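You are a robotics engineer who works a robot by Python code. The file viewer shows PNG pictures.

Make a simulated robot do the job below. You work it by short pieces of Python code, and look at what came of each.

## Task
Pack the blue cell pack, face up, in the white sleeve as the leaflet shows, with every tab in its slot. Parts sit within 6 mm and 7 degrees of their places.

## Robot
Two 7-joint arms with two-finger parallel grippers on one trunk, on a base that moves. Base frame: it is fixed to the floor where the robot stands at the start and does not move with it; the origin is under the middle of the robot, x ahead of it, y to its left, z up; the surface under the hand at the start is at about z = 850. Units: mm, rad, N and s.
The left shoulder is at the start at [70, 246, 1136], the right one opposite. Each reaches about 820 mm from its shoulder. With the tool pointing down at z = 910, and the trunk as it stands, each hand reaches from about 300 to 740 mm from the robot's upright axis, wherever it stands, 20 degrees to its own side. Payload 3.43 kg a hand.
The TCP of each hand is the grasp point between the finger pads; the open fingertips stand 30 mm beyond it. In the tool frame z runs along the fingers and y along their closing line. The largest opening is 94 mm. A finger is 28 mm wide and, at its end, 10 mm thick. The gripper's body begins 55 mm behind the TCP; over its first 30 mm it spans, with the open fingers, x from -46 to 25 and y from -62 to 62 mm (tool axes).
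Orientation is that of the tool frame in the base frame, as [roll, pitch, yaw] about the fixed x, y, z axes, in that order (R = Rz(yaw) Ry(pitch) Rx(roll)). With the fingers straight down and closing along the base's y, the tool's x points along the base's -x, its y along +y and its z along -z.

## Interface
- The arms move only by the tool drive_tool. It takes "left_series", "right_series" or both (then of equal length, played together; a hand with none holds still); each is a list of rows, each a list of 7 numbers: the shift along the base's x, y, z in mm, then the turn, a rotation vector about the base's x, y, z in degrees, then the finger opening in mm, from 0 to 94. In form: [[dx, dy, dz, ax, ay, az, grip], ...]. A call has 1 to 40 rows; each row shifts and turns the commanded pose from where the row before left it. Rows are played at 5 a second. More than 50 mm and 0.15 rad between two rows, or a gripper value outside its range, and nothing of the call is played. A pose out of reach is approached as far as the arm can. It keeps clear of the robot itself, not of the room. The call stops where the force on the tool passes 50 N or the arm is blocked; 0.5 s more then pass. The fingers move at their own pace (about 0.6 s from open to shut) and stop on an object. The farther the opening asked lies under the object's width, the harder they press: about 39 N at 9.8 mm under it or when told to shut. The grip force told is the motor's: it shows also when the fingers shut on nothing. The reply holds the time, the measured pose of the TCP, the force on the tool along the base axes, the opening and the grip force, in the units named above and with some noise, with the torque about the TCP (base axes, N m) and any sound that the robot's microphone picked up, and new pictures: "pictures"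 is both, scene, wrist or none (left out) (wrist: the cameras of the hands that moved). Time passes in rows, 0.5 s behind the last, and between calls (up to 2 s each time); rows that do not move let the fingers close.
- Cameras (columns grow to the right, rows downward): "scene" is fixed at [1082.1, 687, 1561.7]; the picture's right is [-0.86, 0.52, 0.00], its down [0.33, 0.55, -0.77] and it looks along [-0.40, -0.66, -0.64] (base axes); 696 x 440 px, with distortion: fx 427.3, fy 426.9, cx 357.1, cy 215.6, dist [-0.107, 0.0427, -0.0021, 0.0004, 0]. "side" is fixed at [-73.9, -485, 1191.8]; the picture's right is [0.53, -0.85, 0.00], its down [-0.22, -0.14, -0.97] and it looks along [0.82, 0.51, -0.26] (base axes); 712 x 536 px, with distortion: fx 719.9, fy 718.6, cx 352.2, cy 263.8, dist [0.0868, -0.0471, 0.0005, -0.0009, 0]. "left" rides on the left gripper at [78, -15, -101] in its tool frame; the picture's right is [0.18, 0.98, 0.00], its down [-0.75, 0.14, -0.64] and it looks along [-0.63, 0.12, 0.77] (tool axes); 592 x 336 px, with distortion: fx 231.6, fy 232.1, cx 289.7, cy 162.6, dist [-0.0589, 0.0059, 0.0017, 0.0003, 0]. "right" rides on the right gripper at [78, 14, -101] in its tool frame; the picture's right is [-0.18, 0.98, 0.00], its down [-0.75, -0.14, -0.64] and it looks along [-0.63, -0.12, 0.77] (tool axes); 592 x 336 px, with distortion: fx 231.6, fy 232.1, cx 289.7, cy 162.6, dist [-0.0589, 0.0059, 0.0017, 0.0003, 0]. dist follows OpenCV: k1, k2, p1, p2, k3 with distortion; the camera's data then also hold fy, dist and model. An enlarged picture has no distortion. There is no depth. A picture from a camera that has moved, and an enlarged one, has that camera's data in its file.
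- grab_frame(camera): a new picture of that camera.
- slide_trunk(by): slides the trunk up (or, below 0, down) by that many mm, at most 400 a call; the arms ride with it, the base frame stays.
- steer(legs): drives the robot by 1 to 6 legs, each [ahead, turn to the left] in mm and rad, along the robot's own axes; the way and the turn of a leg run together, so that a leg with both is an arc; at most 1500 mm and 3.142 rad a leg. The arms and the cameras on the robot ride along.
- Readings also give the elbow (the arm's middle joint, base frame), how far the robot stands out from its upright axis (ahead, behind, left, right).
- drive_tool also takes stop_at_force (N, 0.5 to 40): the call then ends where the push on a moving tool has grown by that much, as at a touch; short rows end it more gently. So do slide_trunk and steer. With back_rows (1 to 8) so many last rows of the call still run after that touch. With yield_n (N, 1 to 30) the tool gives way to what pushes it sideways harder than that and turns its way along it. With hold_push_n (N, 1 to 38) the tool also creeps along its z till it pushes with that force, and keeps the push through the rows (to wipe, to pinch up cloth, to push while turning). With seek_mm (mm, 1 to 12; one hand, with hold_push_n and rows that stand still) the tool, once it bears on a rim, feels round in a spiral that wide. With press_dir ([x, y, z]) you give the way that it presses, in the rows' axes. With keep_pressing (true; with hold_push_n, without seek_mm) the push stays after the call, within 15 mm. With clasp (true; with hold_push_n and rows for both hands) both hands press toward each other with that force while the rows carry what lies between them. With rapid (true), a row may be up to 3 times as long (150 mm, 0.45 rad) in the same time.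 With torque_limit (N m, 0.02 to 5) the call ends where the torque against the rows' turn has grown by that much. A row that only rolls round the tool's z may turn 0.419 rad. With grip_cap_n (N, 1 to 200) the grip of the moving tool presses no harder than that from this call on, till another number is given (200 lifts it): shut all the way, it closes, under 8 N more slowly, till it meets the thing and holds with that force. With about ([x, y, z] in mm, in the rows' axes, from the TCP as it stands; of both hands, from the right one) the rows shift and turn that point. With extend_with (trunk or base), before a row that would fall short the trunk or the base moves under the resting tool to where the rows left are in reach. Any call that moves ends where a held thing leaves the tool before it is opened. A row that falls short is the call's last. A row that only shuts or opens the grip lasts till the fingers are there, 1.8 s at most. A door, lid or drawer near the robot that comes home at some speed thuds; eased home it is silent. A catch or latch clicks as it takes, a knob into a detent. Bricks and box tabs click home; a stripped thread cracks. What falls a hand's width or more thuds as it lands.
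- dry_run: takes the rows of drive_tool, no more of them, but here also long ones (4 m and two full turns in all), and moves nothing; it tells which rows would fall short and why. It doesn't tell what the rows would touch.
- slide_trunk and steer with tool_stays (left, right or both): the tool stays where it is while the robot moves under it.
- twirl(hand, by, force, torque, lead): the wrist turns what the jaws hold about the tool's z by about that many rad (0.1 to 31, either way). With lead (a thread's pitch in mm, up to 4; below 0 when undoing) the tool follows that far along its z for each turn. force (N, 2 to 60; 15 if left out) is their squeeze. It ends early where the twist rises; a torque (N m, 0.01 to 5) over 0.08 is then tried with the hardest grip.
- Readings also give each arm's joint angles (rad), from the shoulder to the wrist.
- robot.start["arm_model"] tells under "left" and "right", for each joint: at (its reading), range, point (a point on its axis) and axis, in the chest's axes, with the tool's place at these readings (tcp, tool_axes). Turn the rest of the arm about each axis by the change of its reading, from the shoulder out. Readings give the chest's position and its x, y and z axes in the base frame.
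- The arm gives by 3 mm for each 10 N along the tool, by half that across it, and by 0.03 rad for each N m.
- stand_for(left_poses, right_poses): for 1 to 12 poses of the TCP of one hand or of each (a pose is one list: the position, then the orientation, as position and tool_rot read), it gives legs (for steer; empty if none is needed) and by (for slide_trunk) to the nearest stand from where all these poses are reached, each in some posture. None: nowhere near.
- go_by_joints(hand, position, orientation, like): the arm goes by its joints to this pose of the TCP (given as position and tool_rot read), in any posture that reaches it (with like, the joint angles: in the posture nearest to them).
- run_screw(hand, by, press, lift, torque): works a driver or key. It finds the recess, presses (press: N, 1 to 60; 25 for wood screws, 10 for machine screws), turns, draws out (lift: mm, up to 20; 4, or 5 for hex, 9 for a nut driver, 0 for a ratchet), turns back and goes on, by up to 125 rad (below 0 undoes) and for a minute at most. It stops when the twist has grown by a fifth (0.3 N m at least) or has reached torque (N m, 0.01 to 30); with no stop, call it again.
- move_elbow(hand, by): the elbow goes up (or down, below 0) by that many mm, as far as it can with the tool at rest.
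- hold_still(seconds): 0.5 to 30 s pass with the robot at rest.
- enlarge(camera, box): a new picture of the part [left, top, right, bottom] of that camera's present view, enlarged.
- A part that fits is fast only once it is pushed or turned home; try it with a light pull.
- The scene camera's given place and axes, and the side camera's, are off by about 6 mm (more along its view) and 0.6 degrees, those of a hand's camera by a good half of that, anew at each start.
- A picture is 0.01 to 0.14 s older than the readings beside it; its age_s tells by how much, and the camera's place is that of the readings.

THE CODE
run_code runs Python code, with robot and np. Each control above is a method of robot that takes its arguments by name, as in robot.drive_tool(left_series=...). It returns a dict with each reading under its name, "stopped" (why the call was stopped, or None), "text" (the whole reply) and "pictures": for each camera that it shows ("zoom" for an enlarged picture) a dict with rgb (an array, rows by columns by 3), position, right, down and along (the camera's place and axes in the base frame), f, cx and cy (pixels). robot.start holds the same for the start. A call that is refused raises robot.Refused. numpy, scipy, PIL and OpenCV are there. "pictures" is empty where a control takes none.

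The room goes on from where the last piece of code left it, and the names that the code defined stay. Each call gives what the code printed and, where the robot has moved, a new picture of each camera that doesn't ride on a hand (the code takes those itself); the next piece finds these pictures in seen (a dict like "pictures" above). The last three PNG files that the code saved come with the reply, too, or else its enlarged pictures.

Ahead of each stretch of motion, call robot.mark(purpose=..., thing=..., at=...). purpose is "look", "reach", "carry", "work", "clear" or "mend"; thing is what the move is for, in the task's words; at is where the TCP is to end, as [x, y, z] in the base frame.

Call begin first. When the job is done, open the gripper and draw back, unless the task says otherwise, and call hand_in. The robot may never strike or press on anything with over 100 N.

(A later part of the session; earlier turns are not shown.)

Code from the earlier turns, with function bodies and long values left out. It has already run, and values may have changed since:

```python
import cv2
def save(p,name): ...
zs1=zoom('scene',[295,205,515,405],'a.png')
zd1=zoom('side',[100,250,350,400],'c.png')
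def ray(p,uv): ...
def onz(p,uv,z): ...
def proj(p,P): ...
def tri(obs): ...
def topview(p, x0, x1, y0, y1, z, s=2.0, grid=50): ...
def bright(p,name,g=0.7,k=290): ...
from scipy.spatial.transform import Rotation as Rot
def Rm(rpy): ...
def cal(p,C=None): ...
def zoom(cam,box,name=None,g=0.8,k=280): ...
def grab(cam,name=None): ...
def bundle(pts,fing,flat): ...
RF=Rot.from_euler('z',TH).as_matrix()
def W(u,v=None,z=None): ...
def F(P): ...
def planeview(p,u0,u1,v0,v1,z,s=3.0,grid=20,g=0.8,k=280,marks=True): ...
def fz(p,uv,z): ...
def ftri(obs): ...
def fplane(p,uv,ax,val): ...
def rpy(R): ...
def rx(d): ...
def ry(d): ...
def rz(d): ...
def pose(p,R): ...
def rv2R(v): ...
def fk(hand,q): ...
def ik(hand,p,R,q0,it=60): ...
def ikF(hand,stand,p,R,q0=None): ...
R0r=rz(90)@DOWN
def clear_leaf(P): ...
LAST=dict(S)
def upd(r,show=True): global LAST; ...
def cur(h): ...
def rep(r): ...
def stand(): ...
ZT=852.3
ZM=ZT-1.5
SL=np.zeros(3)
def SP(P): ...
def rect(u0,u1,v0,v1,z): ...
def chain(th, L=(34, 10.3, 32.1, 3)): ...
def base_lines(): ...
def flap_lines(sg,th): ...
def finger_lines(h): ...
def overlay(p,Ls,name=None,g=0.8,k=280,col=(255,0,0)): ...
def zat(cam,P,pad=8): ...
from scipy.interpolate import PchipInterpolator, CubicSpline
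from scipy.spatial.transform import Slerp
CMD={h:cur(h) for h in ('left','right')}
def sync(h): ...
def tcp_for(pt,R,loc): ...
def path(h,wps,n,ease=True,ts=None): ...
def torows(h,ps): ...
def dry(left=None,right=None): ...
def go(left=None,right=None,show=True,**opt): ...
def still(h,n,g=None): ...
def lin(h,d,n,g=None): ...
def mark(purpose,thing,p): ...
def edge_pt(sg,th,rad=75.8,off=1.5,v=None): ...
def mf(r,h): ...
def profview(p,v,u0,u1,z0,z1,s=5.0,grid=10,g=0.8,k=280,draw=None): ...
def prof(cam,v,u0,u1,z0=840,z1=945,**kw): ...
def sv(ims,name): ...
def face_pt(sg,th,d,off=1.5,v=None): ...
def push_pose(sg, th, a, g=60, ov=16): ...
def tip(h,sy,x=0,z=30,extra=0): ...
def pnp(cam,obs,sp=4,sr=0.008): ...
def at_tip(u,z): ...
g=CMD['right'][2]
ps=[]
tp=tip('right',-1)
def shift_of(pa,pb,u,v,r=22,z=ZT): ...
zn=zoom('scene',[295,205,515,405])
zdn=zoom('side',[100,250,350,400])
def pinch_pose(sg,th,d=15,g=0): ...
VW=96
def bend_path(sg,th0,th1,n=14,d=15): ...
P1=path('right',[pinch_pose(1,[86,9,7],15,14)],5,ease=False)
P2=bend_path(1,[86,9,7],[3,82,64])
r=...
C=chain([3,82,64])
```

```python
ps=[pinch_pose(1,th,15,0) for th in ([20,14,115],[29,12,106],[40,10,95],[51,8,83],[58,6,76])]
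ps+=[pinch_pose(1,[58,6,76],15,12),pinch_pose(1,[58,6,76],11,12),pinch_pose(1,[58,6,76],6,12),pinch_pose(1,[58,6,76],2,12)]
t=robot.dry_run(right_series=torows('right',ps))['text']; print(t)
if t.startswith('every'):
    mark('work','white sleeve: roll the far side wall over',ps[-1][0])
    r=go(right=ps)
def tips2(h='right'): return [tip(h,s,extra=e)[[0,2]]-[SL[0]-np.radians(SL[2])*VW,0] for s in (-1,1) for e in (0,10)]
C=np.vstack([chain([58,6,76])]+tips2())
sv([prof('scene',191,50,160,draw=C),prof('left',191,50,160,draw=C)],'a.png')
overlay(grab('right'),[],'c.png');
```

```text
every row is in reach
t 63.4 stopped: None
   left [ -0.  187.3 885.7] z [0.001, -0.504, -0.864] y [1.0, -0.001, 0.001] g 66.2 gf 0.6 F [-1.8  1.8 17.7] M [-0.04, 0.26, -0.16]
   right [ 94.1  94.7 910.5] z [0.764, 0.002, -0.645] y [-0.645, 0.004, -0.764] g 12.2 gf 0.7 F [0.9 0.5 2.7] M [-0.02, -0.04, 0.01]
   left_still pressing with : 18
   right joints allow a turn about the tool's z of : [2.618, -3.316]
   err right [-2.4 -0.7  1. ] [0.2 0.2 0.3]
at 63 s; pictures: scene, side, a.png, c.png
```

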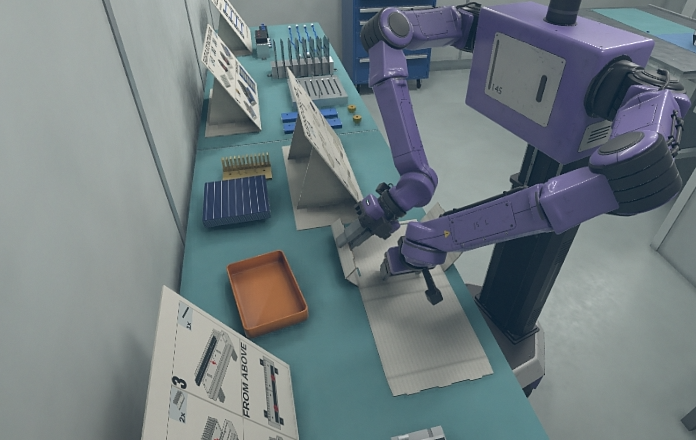

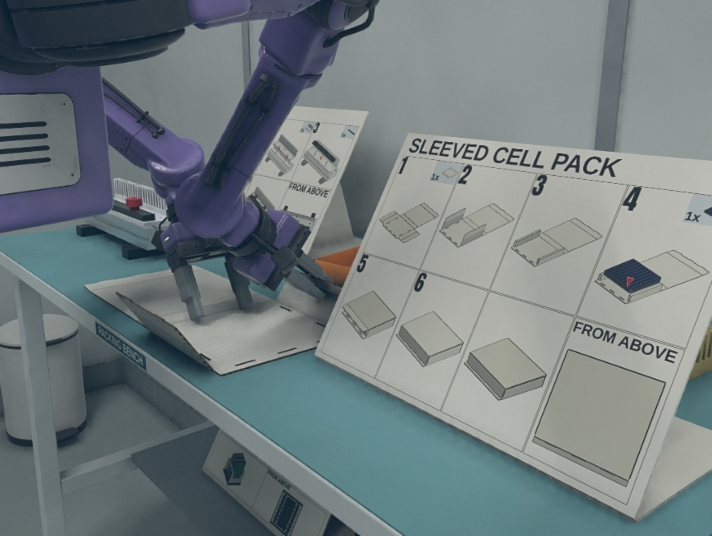

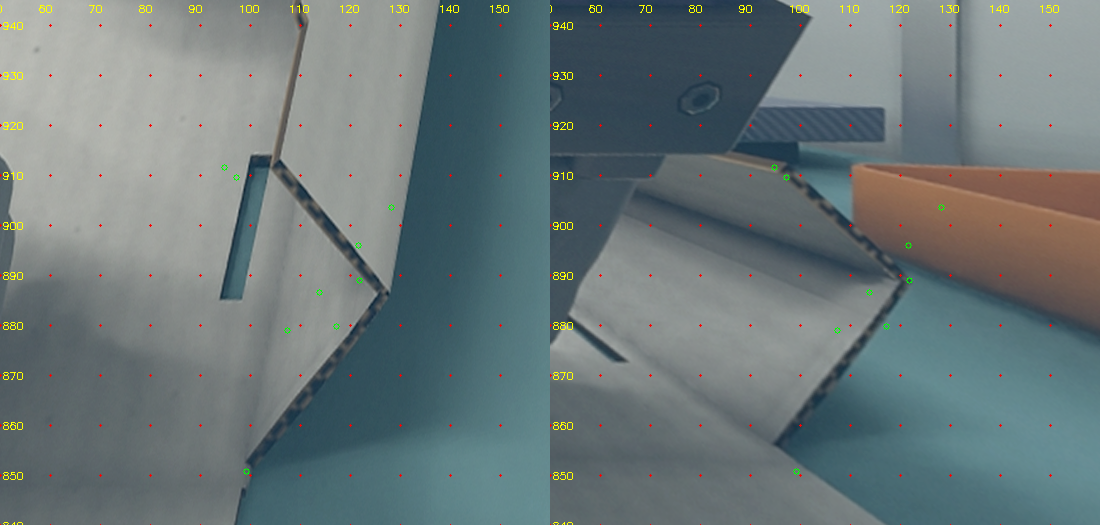

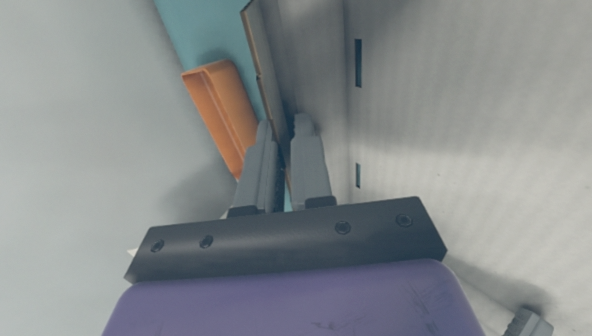

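```python
ps=[pinch_pose(1,th,d,12) for th,d in (([55,5,75],3),([52,4,71],3),([49,2,68],3),([46,1,64],2.5),([43,0,61],1.5),([42,0,58],0.5))]
r=go(right=ps+[ps[-1]]*2); print(mf(r,'right'))
C=np.vstack([chain([42,0,58])]+tips2())
sv([prof('scene',191,50,160,draw=C),prof('left',191,50,160,draw=C)],'a.png')
overlay(grab('right'),[],'c.png');
```

```text
t 65.1 stopped: None
   left [  0.  187.2 885.7] z [0.001, -0.504, -0.864] y [1.0, -0.001, 0.001] g 66.2 gf 0.8 F [-2.6 -0.1 18.4] M [-0.05, 0.26, -0.12]
   right [124.2  95.5 912.4] z [0.166, -0.003, -0.986] y [-0.986, 0.011, -0.166] g 12.5 gf 1.5 F [ 3.  -0.4  2.7] M [-0.0, -0.09, 0.01]
   left_mean force : [-2.49, 1.1, 18.81]
   left_still pressing with : 18
   right_mean force : [1.54, -0.66, 2.23]
   right joints allow a turn about the tool's z of : [3.316, -3.142]
   err right [-1.9  0.3  1.9] [-0.1  0.5 -0.3]
[1.67, -0.13, 2.23]
at 65 s; pictures: scene, side, a.png, c.png
```

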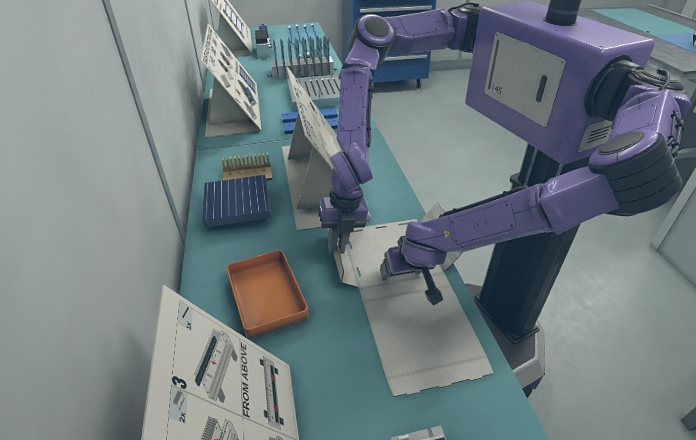

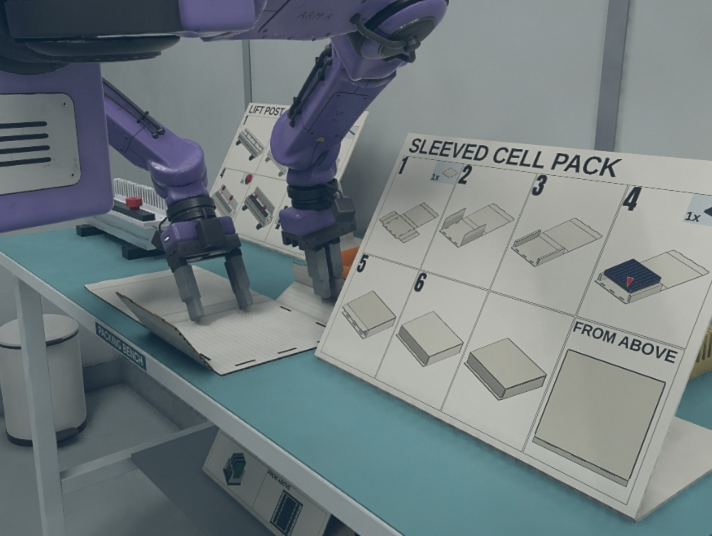

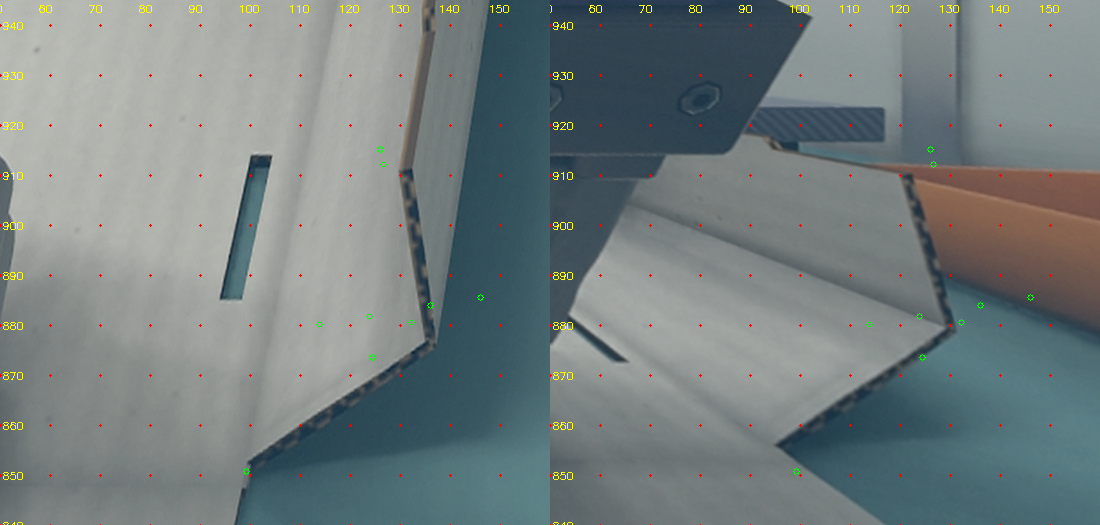

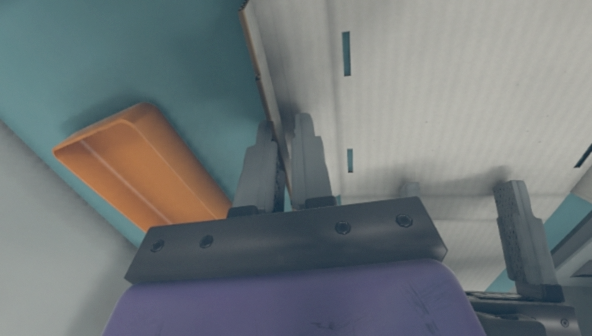

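```python
zoom('right',[235,95,345,215],'a.png',0.7,300)
zz=zat('scene',[[110,70,870],[150,130,870],[110,130,870],[150,70,930]],3); overlay(zz,[],'b.png',0.7,300);
```

```text
at 65 s; pictures: a.png, b.png
```

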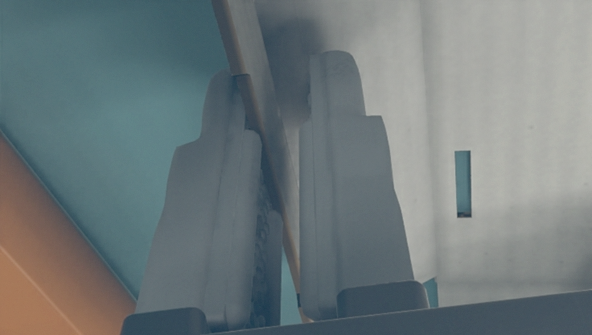

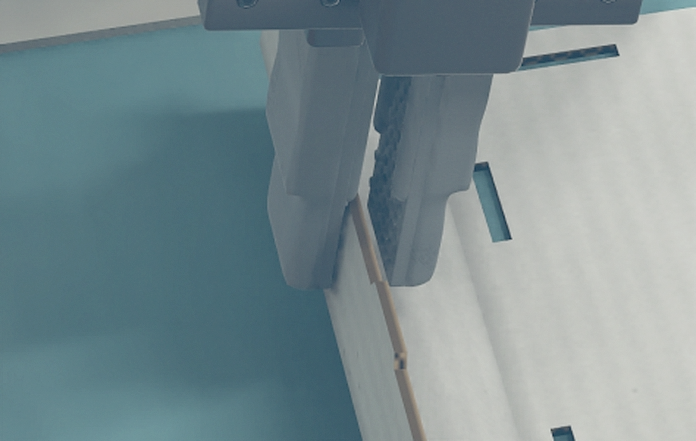

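```python
f=grab('right'); p,R,g=cur('right')
for uv in ((131,225),(425,190),(124,272),(447,243)):
    o,d=ray(cal(f),uv); o=(F(o)-p)@R; d=(d@RF)@R; print(o+d*(-55-o[2])/d[2], o+d*(17-o[0])/d[0])
q=pinch_pose(1,[34,2,66],6,12)
r=go(right=[q,(q[0],q[1],0)],show=False)
key=np.array([[34,2,66],[24,10,90],[16,16,108],[10,30,108],[7,55,87],[5,88,56]]); ts=[0,3.5,6.5,8.5,10.5,13]
TH2=PchipInterpolator(ts,key)(np.arange(1,14))
P2=[pinch_pose(1,th,7) for th in TH2]
t=robot.dry_run(right_series=torows('right',P2))['text']; print(t)
if t.startswith('every'):
    mark('work','white sleeve: roll the far side wall over',P2[-1][0])
    r=go(right=P2+[P2[-1]]*2); print(mf(r,'right'))
C=np.vstack([chain(key[-1])]+tips2())
sv([prof('scene',191,50,160,draw=C),prof('left',191,50,160,draw=C)],'a.png')
zoom('side',[180,230,350,360],'c.png');
```

```text
[ 29.2 -52.  -55. ] [ 17.  -66.6 -44.9]
[ 29.4  46.4 -55. ] [ 17.   53.2 -44.7]
[ -4.  -79.7 -55. ] [ 17.  -57.4 -66. ]
[ -3.7  61.3 -55. ] [ 17.   50.7 -65.9]
every row is in reach
t 68.9 stopped: None
   left [  0.  187.2 885.7] z [-0.002, -0.503, -0.864] y [1.0, -0.002, -0.001] g 66.2 gf 1.1 F [-4.2  1.2 17.8] M [-0.01, 0.13, -0.16]
   right [105.7  96.1 888. ] z [0.868, -0.002, -0.497] y [-0.497, 0.006, -0.868] g 1.8 gf 23.5 F [15.6  0.3 12.3] M [0.03, -0.51, 0.05]
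   left_mean force : [-3.29, 2.3, 18.19]
   left_still pressing with : 18
   right_mean force : [14.34, -5.24, 12.0]
   right joints allow a turn about the tool's z of : [2.269, -2.094]
   err right [5.6 0.7 4.9] [ 0.2 -1.2  0.1]
[15.26, -0.39, 12.0]
at 69 s; pictures: scene, side, a.png, c.png
```

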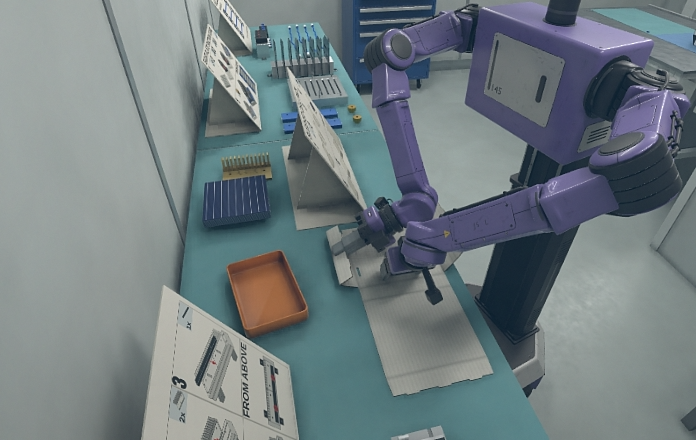

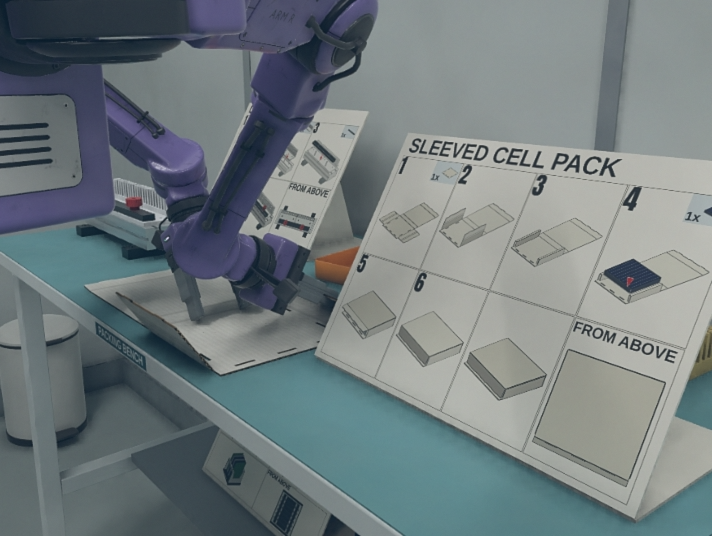

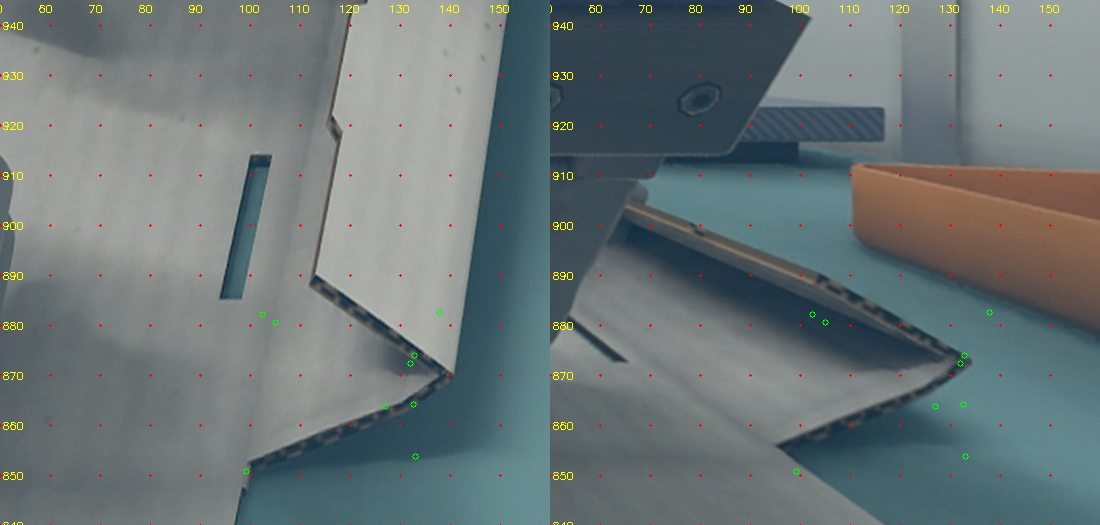

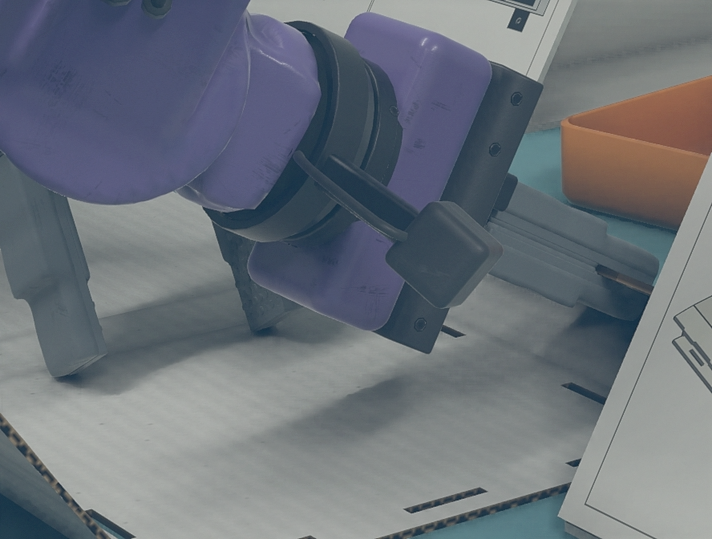

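```python
ps=lin('right',[1,0,-9],5)
r=go(right=ps+[ps[-1]]*2); print(mf(r,'right'))
C=np.vstack(tips2())
sv([prof('scene',191,50,160,draw=C),prof('left',191,50,160)],'a.png')
zoom('side',[180,230,350,360],'c.png');
```

```text
t 70.4 stopped: None
   left [ -0.1 187.3 885.7] z [-0.003, -0.504, -0.864] y [1.0, -0.004, -0.001] g 66.2 gf 1.0 F [-5.3  0.9 17.3] M [-0.03, 0.2, -0.19]
   right [108.   95.4 878.8] z [0.867, -0.003, -0.498] y [-0.498, 0.005, -0.867] g 1.7 gf 23.2 F [17.5  3.2 10. ] M [0.07, -0.45, -0.02]
   left_mean force : [-3.76, 1.71, 18.57]
   left_still pressing with : 18
   right_mean force : [17.75, -2.56, 10.55]
   right joints allow a turn about the tool's z of : [2.269, -2.094]
   err right [6.9 0.  4.7] [ 0.2 -1.1  0.1]
[17.64, 3.24, 10.55]
at 70 s; pictures: scene, side, a.png, c.png
```

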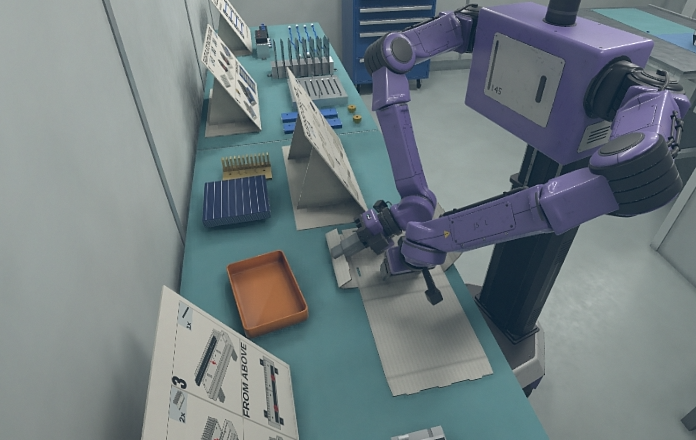

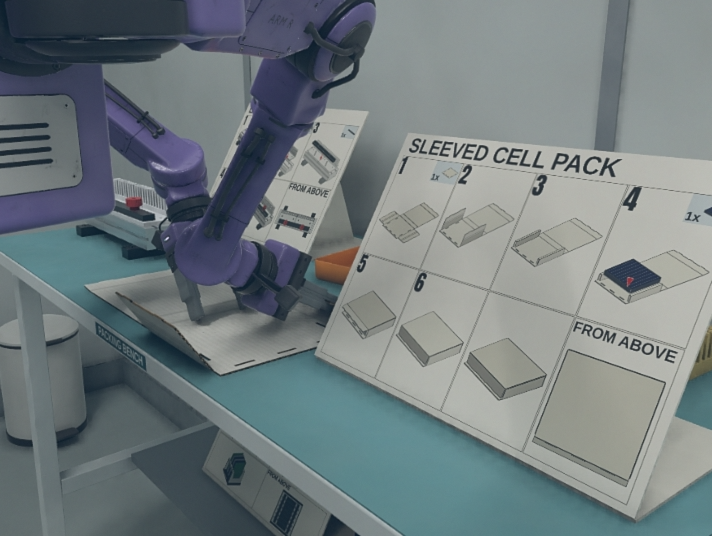

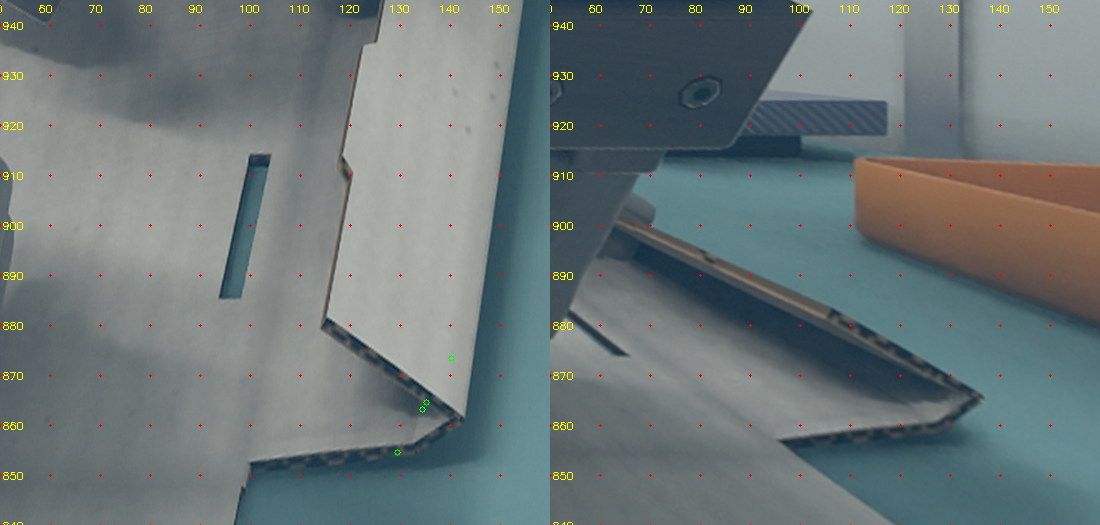

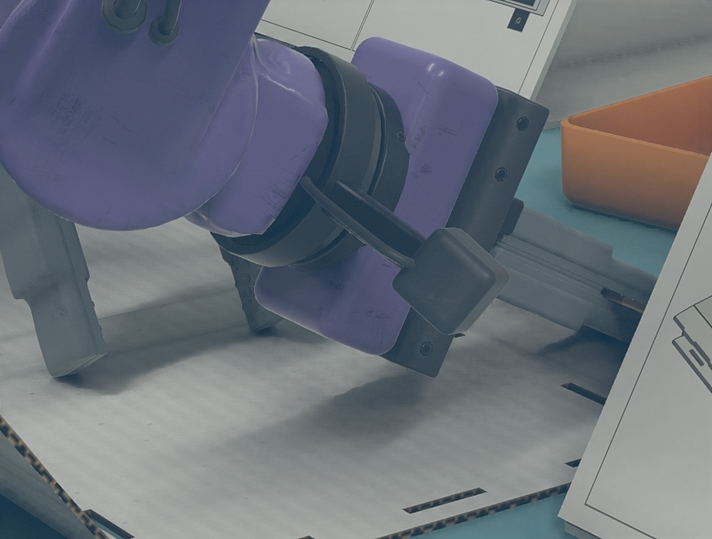

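```python
ps=lin('right',[-7,0,0],7)
r=go(right=ps,stop_at_force=8)
C=np.vstack(tips2())
sv([prof('scene',191,50,160,draw=C),prof('left',191,50,160)],'a.png')
zn=zoom('scene',[295,205,515,405])
for u,v in ((85,445),(-85,445),(30,445)): print('scene',u,v,shift_of(zs1,zn,u,v))
```

```text
t 72.1 stopped: None
   left [ -0.9 185.8 885.3] z [-0.005, -0.504, -0.864] y [1.0, -0.007, -0.001] g 65.9 gf 0.1 F [-7.9  1.3 21.2] M [-0.01, 0.23, -0.27]
   right [105.9  93.4 878.2] z [0.872, -0.012, -0.49] y [-0.49, 0.006, -0.872] g 1.8 gf 23.7 F [23.   1.4 10.1] M [0.06, -0.64, -0.22]
   left_still pressing with : 18
   right joints allow a turn about the tool's z of : [2.269, -2.094]
   err right [11.8 -1.9  4.1] [-0.1 -1.7 -0.4]
scene 85 445 (4.0, -1.7, 0.96)
scene -85 445 (4.3, 1.7, 0.97)
scene 30 445 (4.7, -0.7, 0.96)
at 72 s; pictures: scene, side, a.png
```

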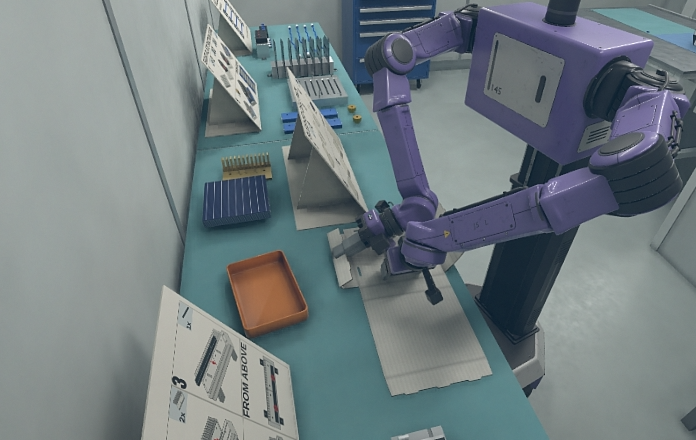

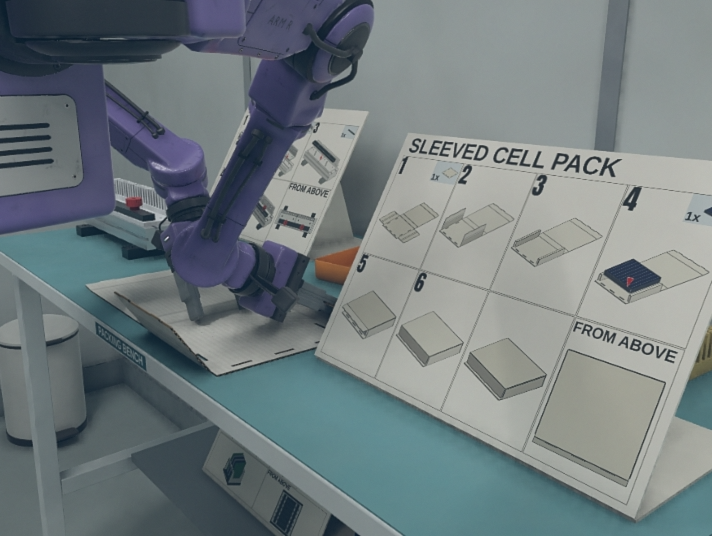

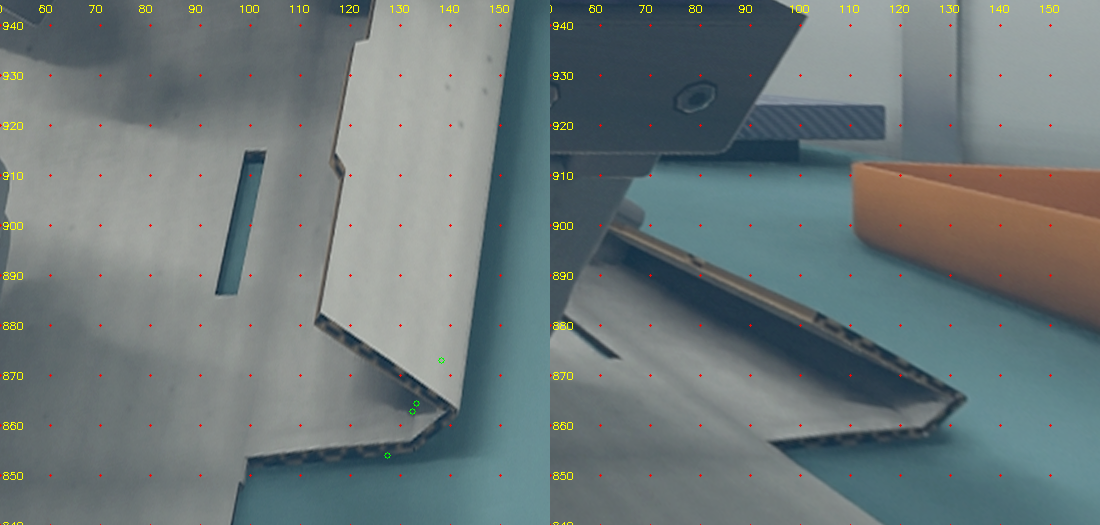

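```python
SL[:]=(-4.0,-0.3,-1.05); VW=96
def c3_pose(sg,ang,rad,phi=149,d=7.5,g=0):
    R=rz(SL[2])@ry(-sg*(phi-90))@R0r; t=np.radians(ang); f=np.radians(phi)
    q=np.array([99.3+rad*np.cos(t)+d*np.cos(f),ZM+rad*np.sin(t)+d*np.sin(f)])
    return (tcp_for(SP([sg*q[0],VW,q[1]]),R,[0,0,30]),R,g)
ps=[c3_pose(1,a,r_) for a,r_ in ((11,35),(17,41),(28,42),(41,41.5),(52,39),(55,35),(53,32),(49,31),(44,31),(39,31.5),(34,32),(29,32.5),(25,33),(22,33.5))]
print(ps[0][0]-CMD['right'][0])
mark('work','white sleeve: roll the far side wall over',ps[-1][0])
r=go(right=ps+[ps[-1]]*2); print(mf(r,'right'))
C=np.vstack(tips2())
sv([prof('scene',191,50,160,draw=C),prof('left',191,50,160)],'a.png')
zn=zoom('scene',[295,205,515,405])
for u,v in ((85,445),(-85,445),(30,445)): print('scene',u,v,shift_of(zs1,zn,u,v))
```

```text
[ 5.2 -1.5  2.7]
t 75.8 stopped: None
   left [ -1.2 185.7 885.3] z [-0.0, -0.504, -0.864] y [1.0, -0.003, 0.001] g 65.9 gf 0.1 F [-5.4  2.2 18.3] M [0.02, 0.18, -0.21]
   right [103.   93.7 887.2] z [0.867, -0.016, -0.498] y [-0.498, 0.013, -0.867] g 2.1 gf 24.0 F [14.5  0.2  9.4] M [-0.04, -0.49, -0.06]
   left_mean force : [-5.16, 2.61, 17.68]
   left_still pressing with : 18
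   right_mean force : [14.04, -4.1, 9.41]
   right joints allow a turn about the tool's z of : [2.269, -2.269]
   err right [ 7.  -0.2  4.5] [ 0.1 -1.1 -0.1]
[14.61, 0.6, 9.41]
scene 85 445 (4.7, -2.0, 0.96)
scene -85 445 (5.0, 2.0, 0.96)
scene 30 445 (5.7, -1.0, 0.95)
at 76 s; pictures: scene, side, a.png
```

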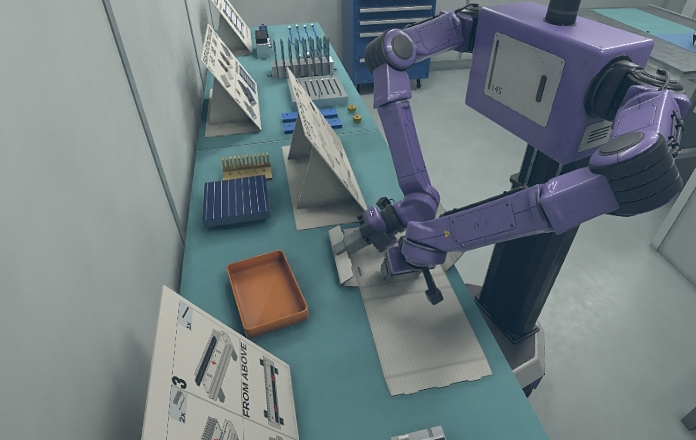

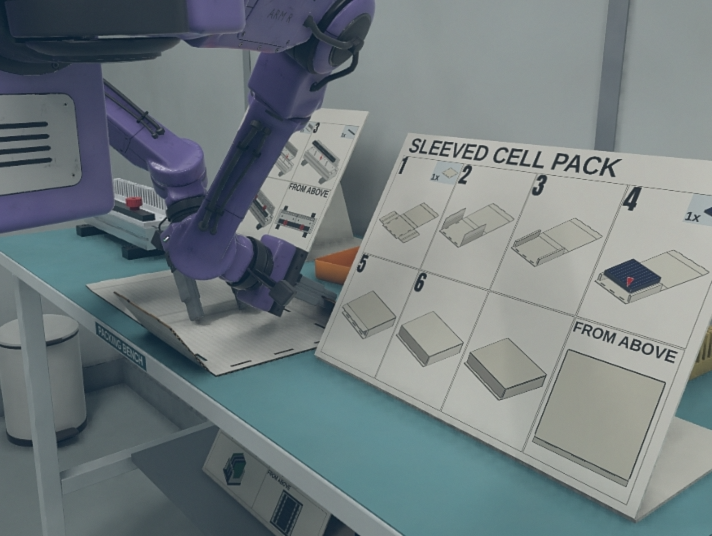

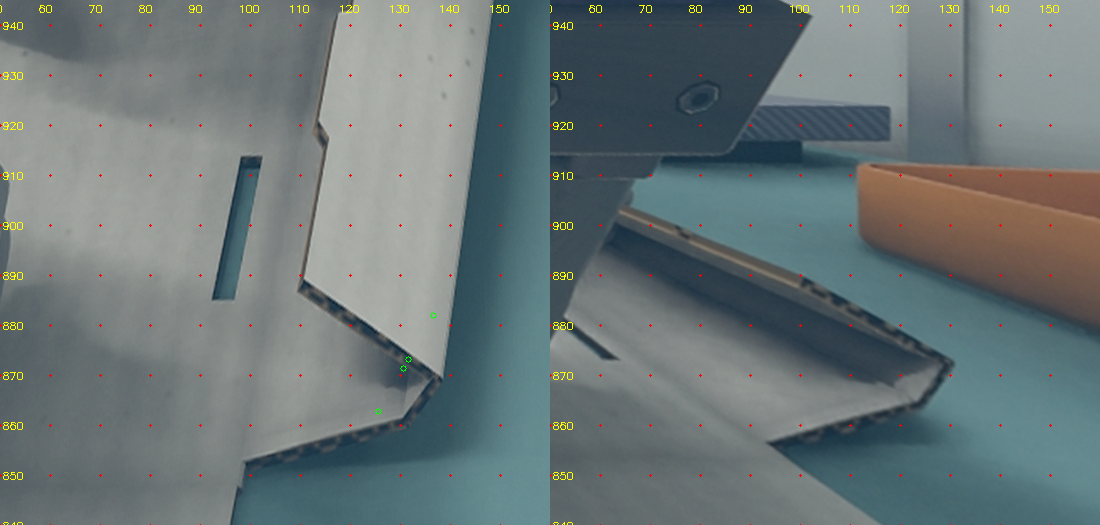

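```python
SL[:]=(-5.3,-0.3,-1.35)
ps=[c3_pose(1,a,r_) for a,r_ in ((31,36),(41,35),(47,30),(47,26.5),(45,25.5),(42,25.5),(38,26),(34,27),(30,28),(26,29.5),(23,31))]
mark('work','white sleeve: roll the far side wall over',ps[-1][0])
r=go(right=ps+[ps[-1]]*2,grip_cap_n=32); print(mf(r,'right'))
C=np.vstack(tips2())
sv([prof('scene',191,50,160,draw=C),prof('left',191,50,160)],'a.png')
zn=zoom('scene',[295,205,515,405])
for u,v in ((85,445),(-85,445),(30,445)): print('scene',u,v,shift_of(zs1,zn,u,v))
```

```text
t 78.8 stopped: None
   left [ -1.3 185.7 885.3] z [-0.0, -0.504, -0.864] y [1.0, -0.003, 0.001] g 66.0 gf 0.1 F [-4.8  0.8 17.2] M [-0.01, 0.23, -0.23]
   right [ 93.8  95.3 884.4] z [0.86, -0.016, -0.51] y [-0.51, 0.012, -0.86] g 1.9 gf 39.3 F [7.9 1.4 5. ] M [0.11, -0.31, -0.01]
   left_mean force : [-4.47, 2.49, 17.51]
   left_still pressing with : 18
   right_mean force : [8.35, -0.43, 4.78]
   right joints allow a turn about the tool's z of : [2.269, -2.269]
   err right [1.1 1.9 2.2] [ 0.1 -0.3  0.2]
[8.05, 2.26, 4.78]
scene 85 445 (5.0, -2.3, 0.96)
scene -85 445 (5.0, 2.0, 0.96)
scene 30 445 (5.7, -1.0, 0.95)
at 79 s; pictures: scene, side, a.png
```

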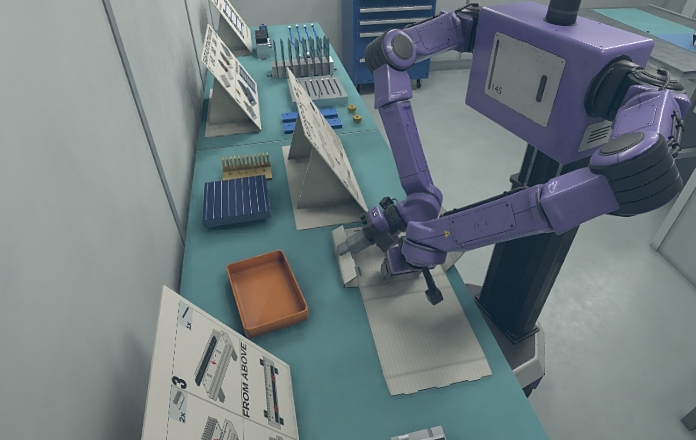

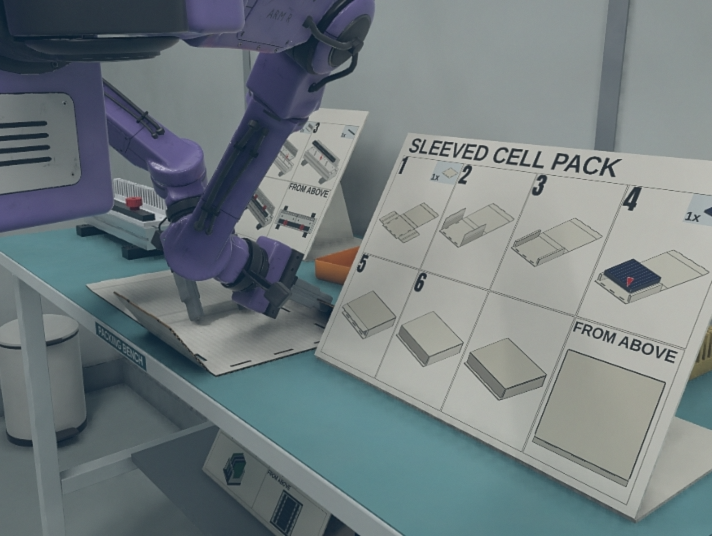

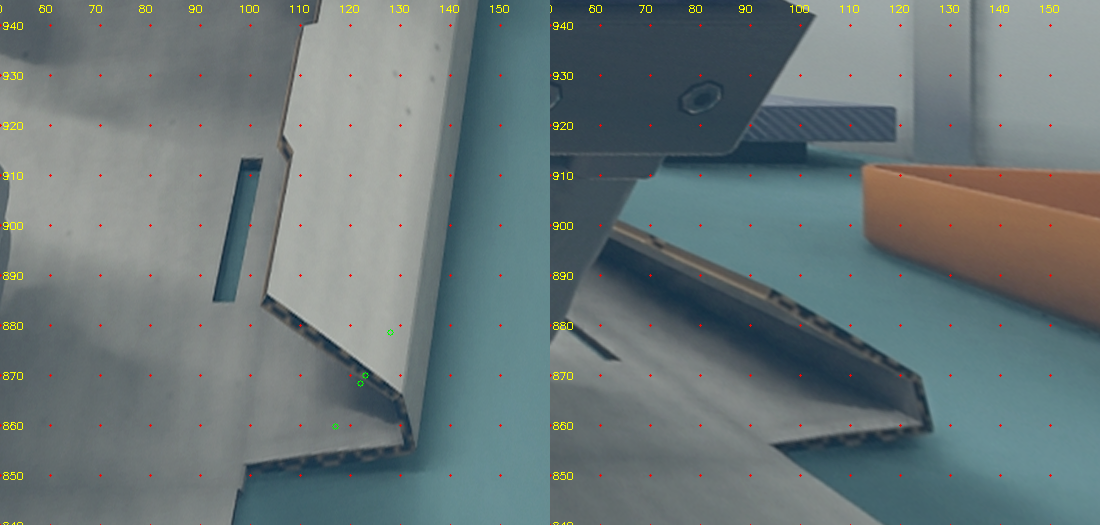

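```python
SL[:]=(-5.9,-0.3,-1.42)
ps=[pinch_pose(1,th,d,g) for th,d,g in (([9,88,49],8,12),([13,78,48],9,18),([18,66,47],12,22),([22,57,46],19,26),([24,53,44],30,28),([25,52,42],42,30),([25,52,40],48,32))]
mark('work','white sleeve: roll the far side wall over',ps[-1][0])
r=go(right=ps)
C=np.vstack(tips2())
sv([prof('scene',191,50,160,draw=C),prof('left',191,50,160)],'a.png')
```

```text
t 81.4 stopped: None
   left [ -1.1 185.7 885.3] z [-0.001, -0.501, -0.865] y [1.0, -0.004, 0.001] g 66.0 gf 0.0 F [-3.2  0.7 18.8] M [-0.0, 0.25, -0.18]
   right [ 90.2  94.  944.9] z [0.449, -0.008, -0.894] y [-0.893, 0.025, -0.449] g 30.6 gf 0.0 F [-0.3 -0.   0.7] M [0.0, -0.01, 0.05]
   left_still pressing with : 18
   right joints allow a turn about the tool's z of : [2.269, -3.665]
   err right [-3.3  0.8  0.2] [ 0.2  0.3 -0.1]
at 81 s; pictures: scene, side, a.png
```

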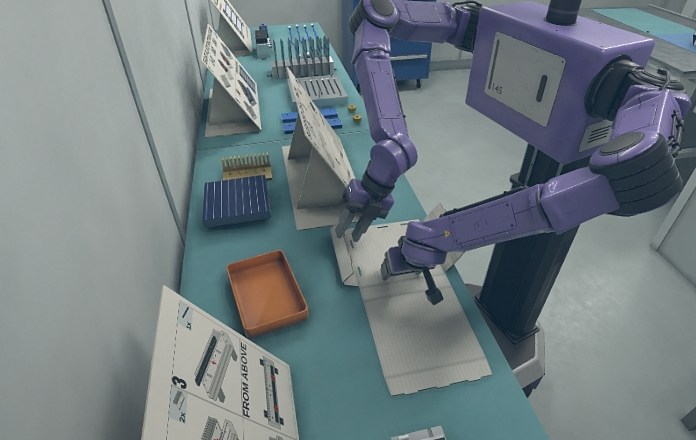

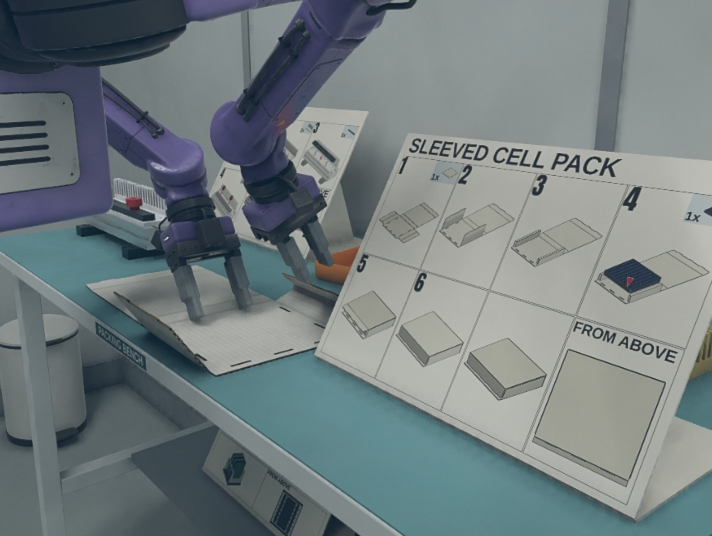

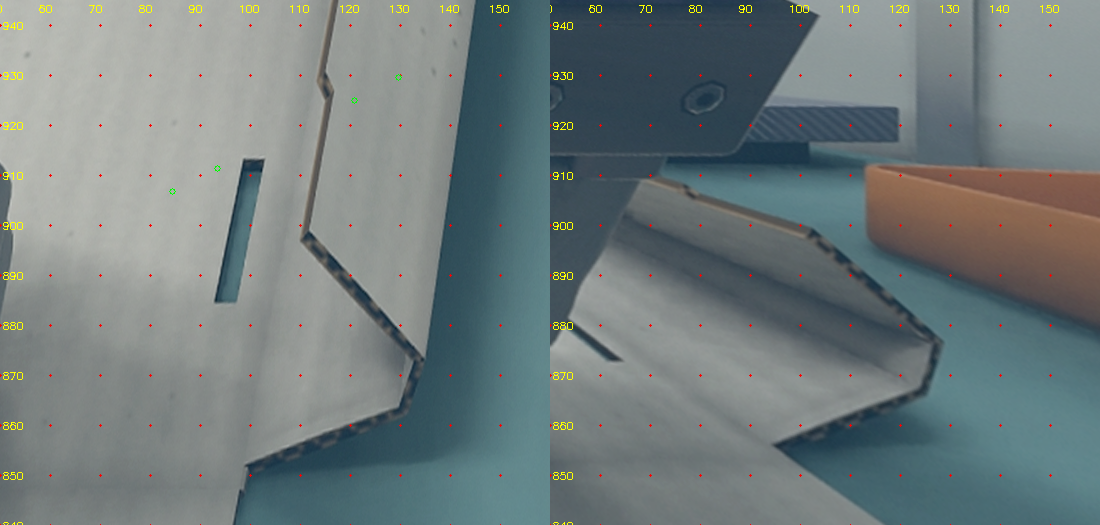

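```python
def A_pose(sg,s,z,beta,g):
    # outer finger's pad edge at (s,z above the mid-plane); beta = outward lean of the hand
    R=rz(SL[2])@ry(sg*beta)@R0r
    return (tcp_for(SP([sg*s,VW,ZM+z]),R,[0,-sg*g/2,30]),R,g)
VW=100
ps=path('right',[A_pose(1,140,48,-3,50),A_pose(1,139,7,10,50)],8,ts=[0,0.6,1])
ps+=[A_pose(1,s,z,10,50) for s,z in ((135,6),(132.3,6.5),(129.1,11),(124.9,16.8),(119.1,21.5),(111,24),(103,25),(98.5,25))]
t=robot.dry_run(right_series=torows('right',ps))['text']; print(t, np.abs(np.array(torows('right',ps))).max(0))
if t.startswith('every'):
    mark('work','white sleeve: roll the far side wall over',ps[-1][0])
    r=go(right=ps+[ps[-1]]*2); print(mf(r,'right'))
C=np.vstack(tips2()); print(C)
sv([prof('scene',191,30,140,draw=C),prof('left',191,30,140)],'a.png')
overlay(grab('right'),base_lines(),'c.png');
```

```text
every row is in reach [ 7.6  2.8 12.2  2.2  6.1  0.  50. ]
t 85.1 stopped: None
   left [ -1.  185.7 885.3] z [-0.002, -0.499, -0.866] y [1.0, -0.004, -0.001] g 66.0 gf 0.0 F [-4.8  1.3 17.2] M [-0.0, 0.17, -0.14]
   right [ 76.5  96.8 910.8] z [-0.173, 0.006, -0.985] y [-0.985, 0.024, 0.173] g 51.4 gf 2.9 F [ 5.1 -1.6  0.4] M [-0.01, -0.17, -0.06]
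   left_mean force : [-4.0, 3.25, 19.44]
   left_still pressing with : 18
   right_mean force : [4.24, -2.77, 1.16]
   right joints allow a turn about the tool's z of : [3.491, -3.142]
   err right [ 0.9 -0.9  1.1] [ 0.1 -0.1 -0. ]
[4.9, -1.27, 1.16]
[[100.  876.8]
 [109.9 875.1]
 [ 49.4 885.7]
 [ 39.6 887.4]]
at 85 s; pictures: scene, side, a.png, c.png
```

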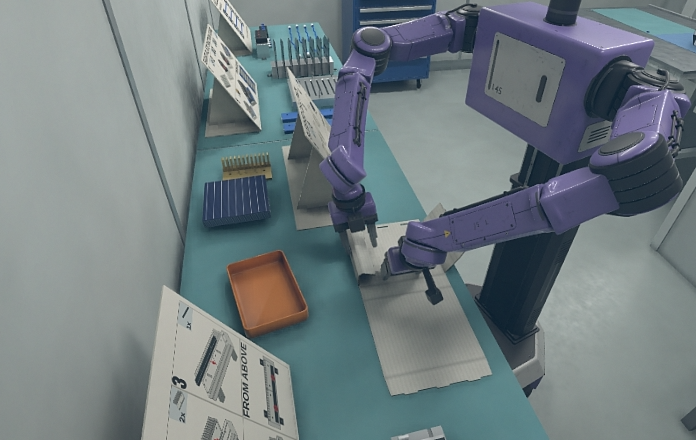

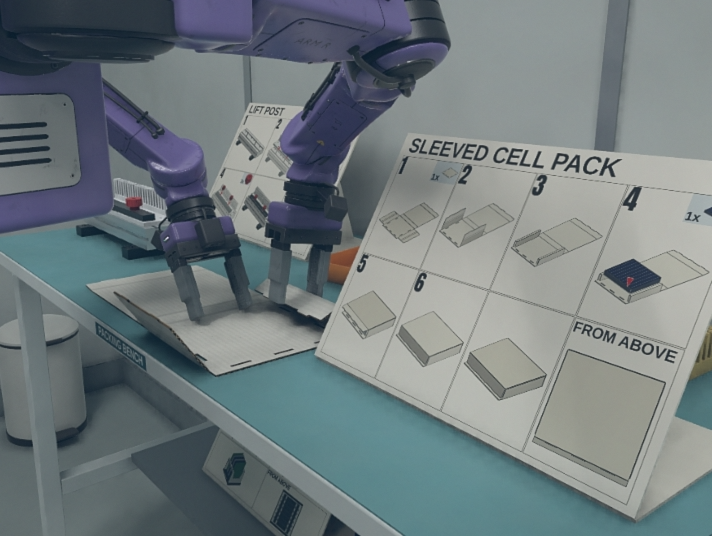

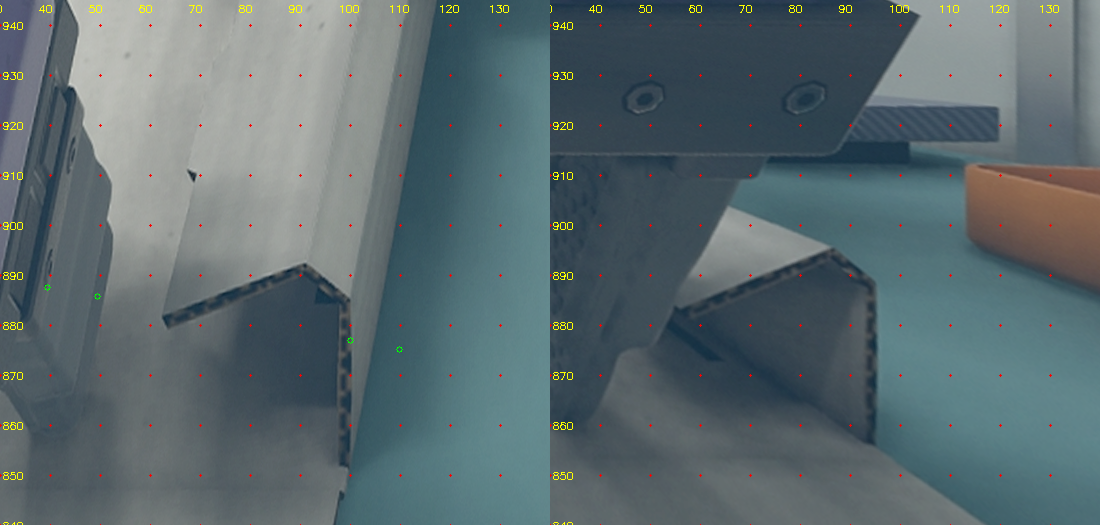

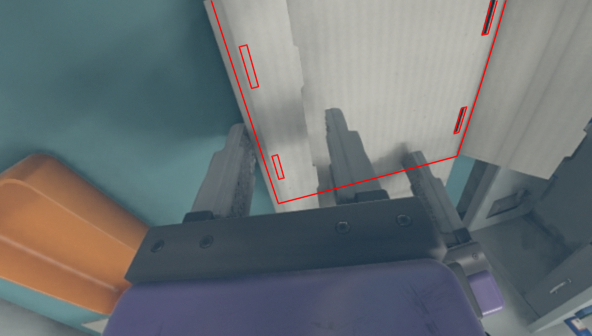

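```python
def AB_pose(sg,sA,B,beta,g=None):
    b=np.radians(beta); gg=(sA-B[0])/np.cos(b); q=A_pose(sg,sA,B[1]-gg*np.sin(b),beta,gg)
    return q if g is None else (q[0],q[1],g)
def halves(q0,qs):
    ps=[]
    for q in qs:
        ps.append(((q0[0]+q[0])/2,Slerp([0,1],Rot.from_matrix([q0[1],q[1]]))(0.5).as_matrix(),q0[2])); ps.append(q); q0=q
    return ps
KB=[((69.0,31.8),10),((72.8,24),9),((76.5,18.5),8),((80.3,15.1),6),((83.8,12.8),3),((87.0,11),0)]
Q=[AB_pose(1,99.4,B,b) for B,b in KB]
ps=[A_pose(1,98.7,25.5,10,43),A_pose(1,99,26,10,36),Q[0]]
ps=[(ps[0][0],ps[0][1],47),(ps[1][0],ps[1][1],40),(ps[2][0],ps[2][1],34.5),Q[0]]+halves(Q[0],Q[1:4])
mark('work','white sleeve: tuck the far wall\'s tabs into their slots',Q[5][0])
r=go(right=ps+[ps[-1]]*2); print(mf(r,'right'))
C=np.vstack(tips2()); print(C)
sv([prof('scene',191,50,120,840,910,s=8,draw=C),prof('left',191,50,120,840,910,s=8)],'a.png')
zz=zat('right',SP([[60,10,850],[110,10,890],[60,150,850],[110,150,890]])); overlay(zz,[],'c.png');
```

```text
t 88.6 stopped: stopped in row 12 (right hand): the held thing left the tool; the commanded pose is now the measured one
   left [ -1.  185.6 885.3] z [-0.002, -0.499, -0.866] y [1.0, -0.004, -0.001] g 66.0 gf 0.1 F [-4.1  1.  17.9] M [-0.02, 0.21, -0.2]
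   right [ 90.7  96.6 897. ] z [-0.099, 0.003, -0.995] y [-0.995, 0.028, 0.099] g 18.5 gf 3.2 F [ 3.  -0.1 -1.4] M [0.0, -0.03, 0.04]
   left_mean force : [-3.06, 2.51, 16.6]
   left_still pressing with : 18
   right_mean force : [4.09, -1.19, 5.12]
   right joints allow a turn about the tool's z of : [3.491, -3.142]
   stopped in row 12 (right hand) : the held thing left the tool; the commanded pose is now the measured one
   err right [ 1.2 -0.7  2.3] [-0.  -0.3 -0.2]
[4.26, 0.18, 5.12]
[[100.3 866.2]
 [110.3 865.2]
 [ 81.9 868.1]
 [ 72.  869.1]]
at 89 s; pictures: scene, side, a.png, c.png
```

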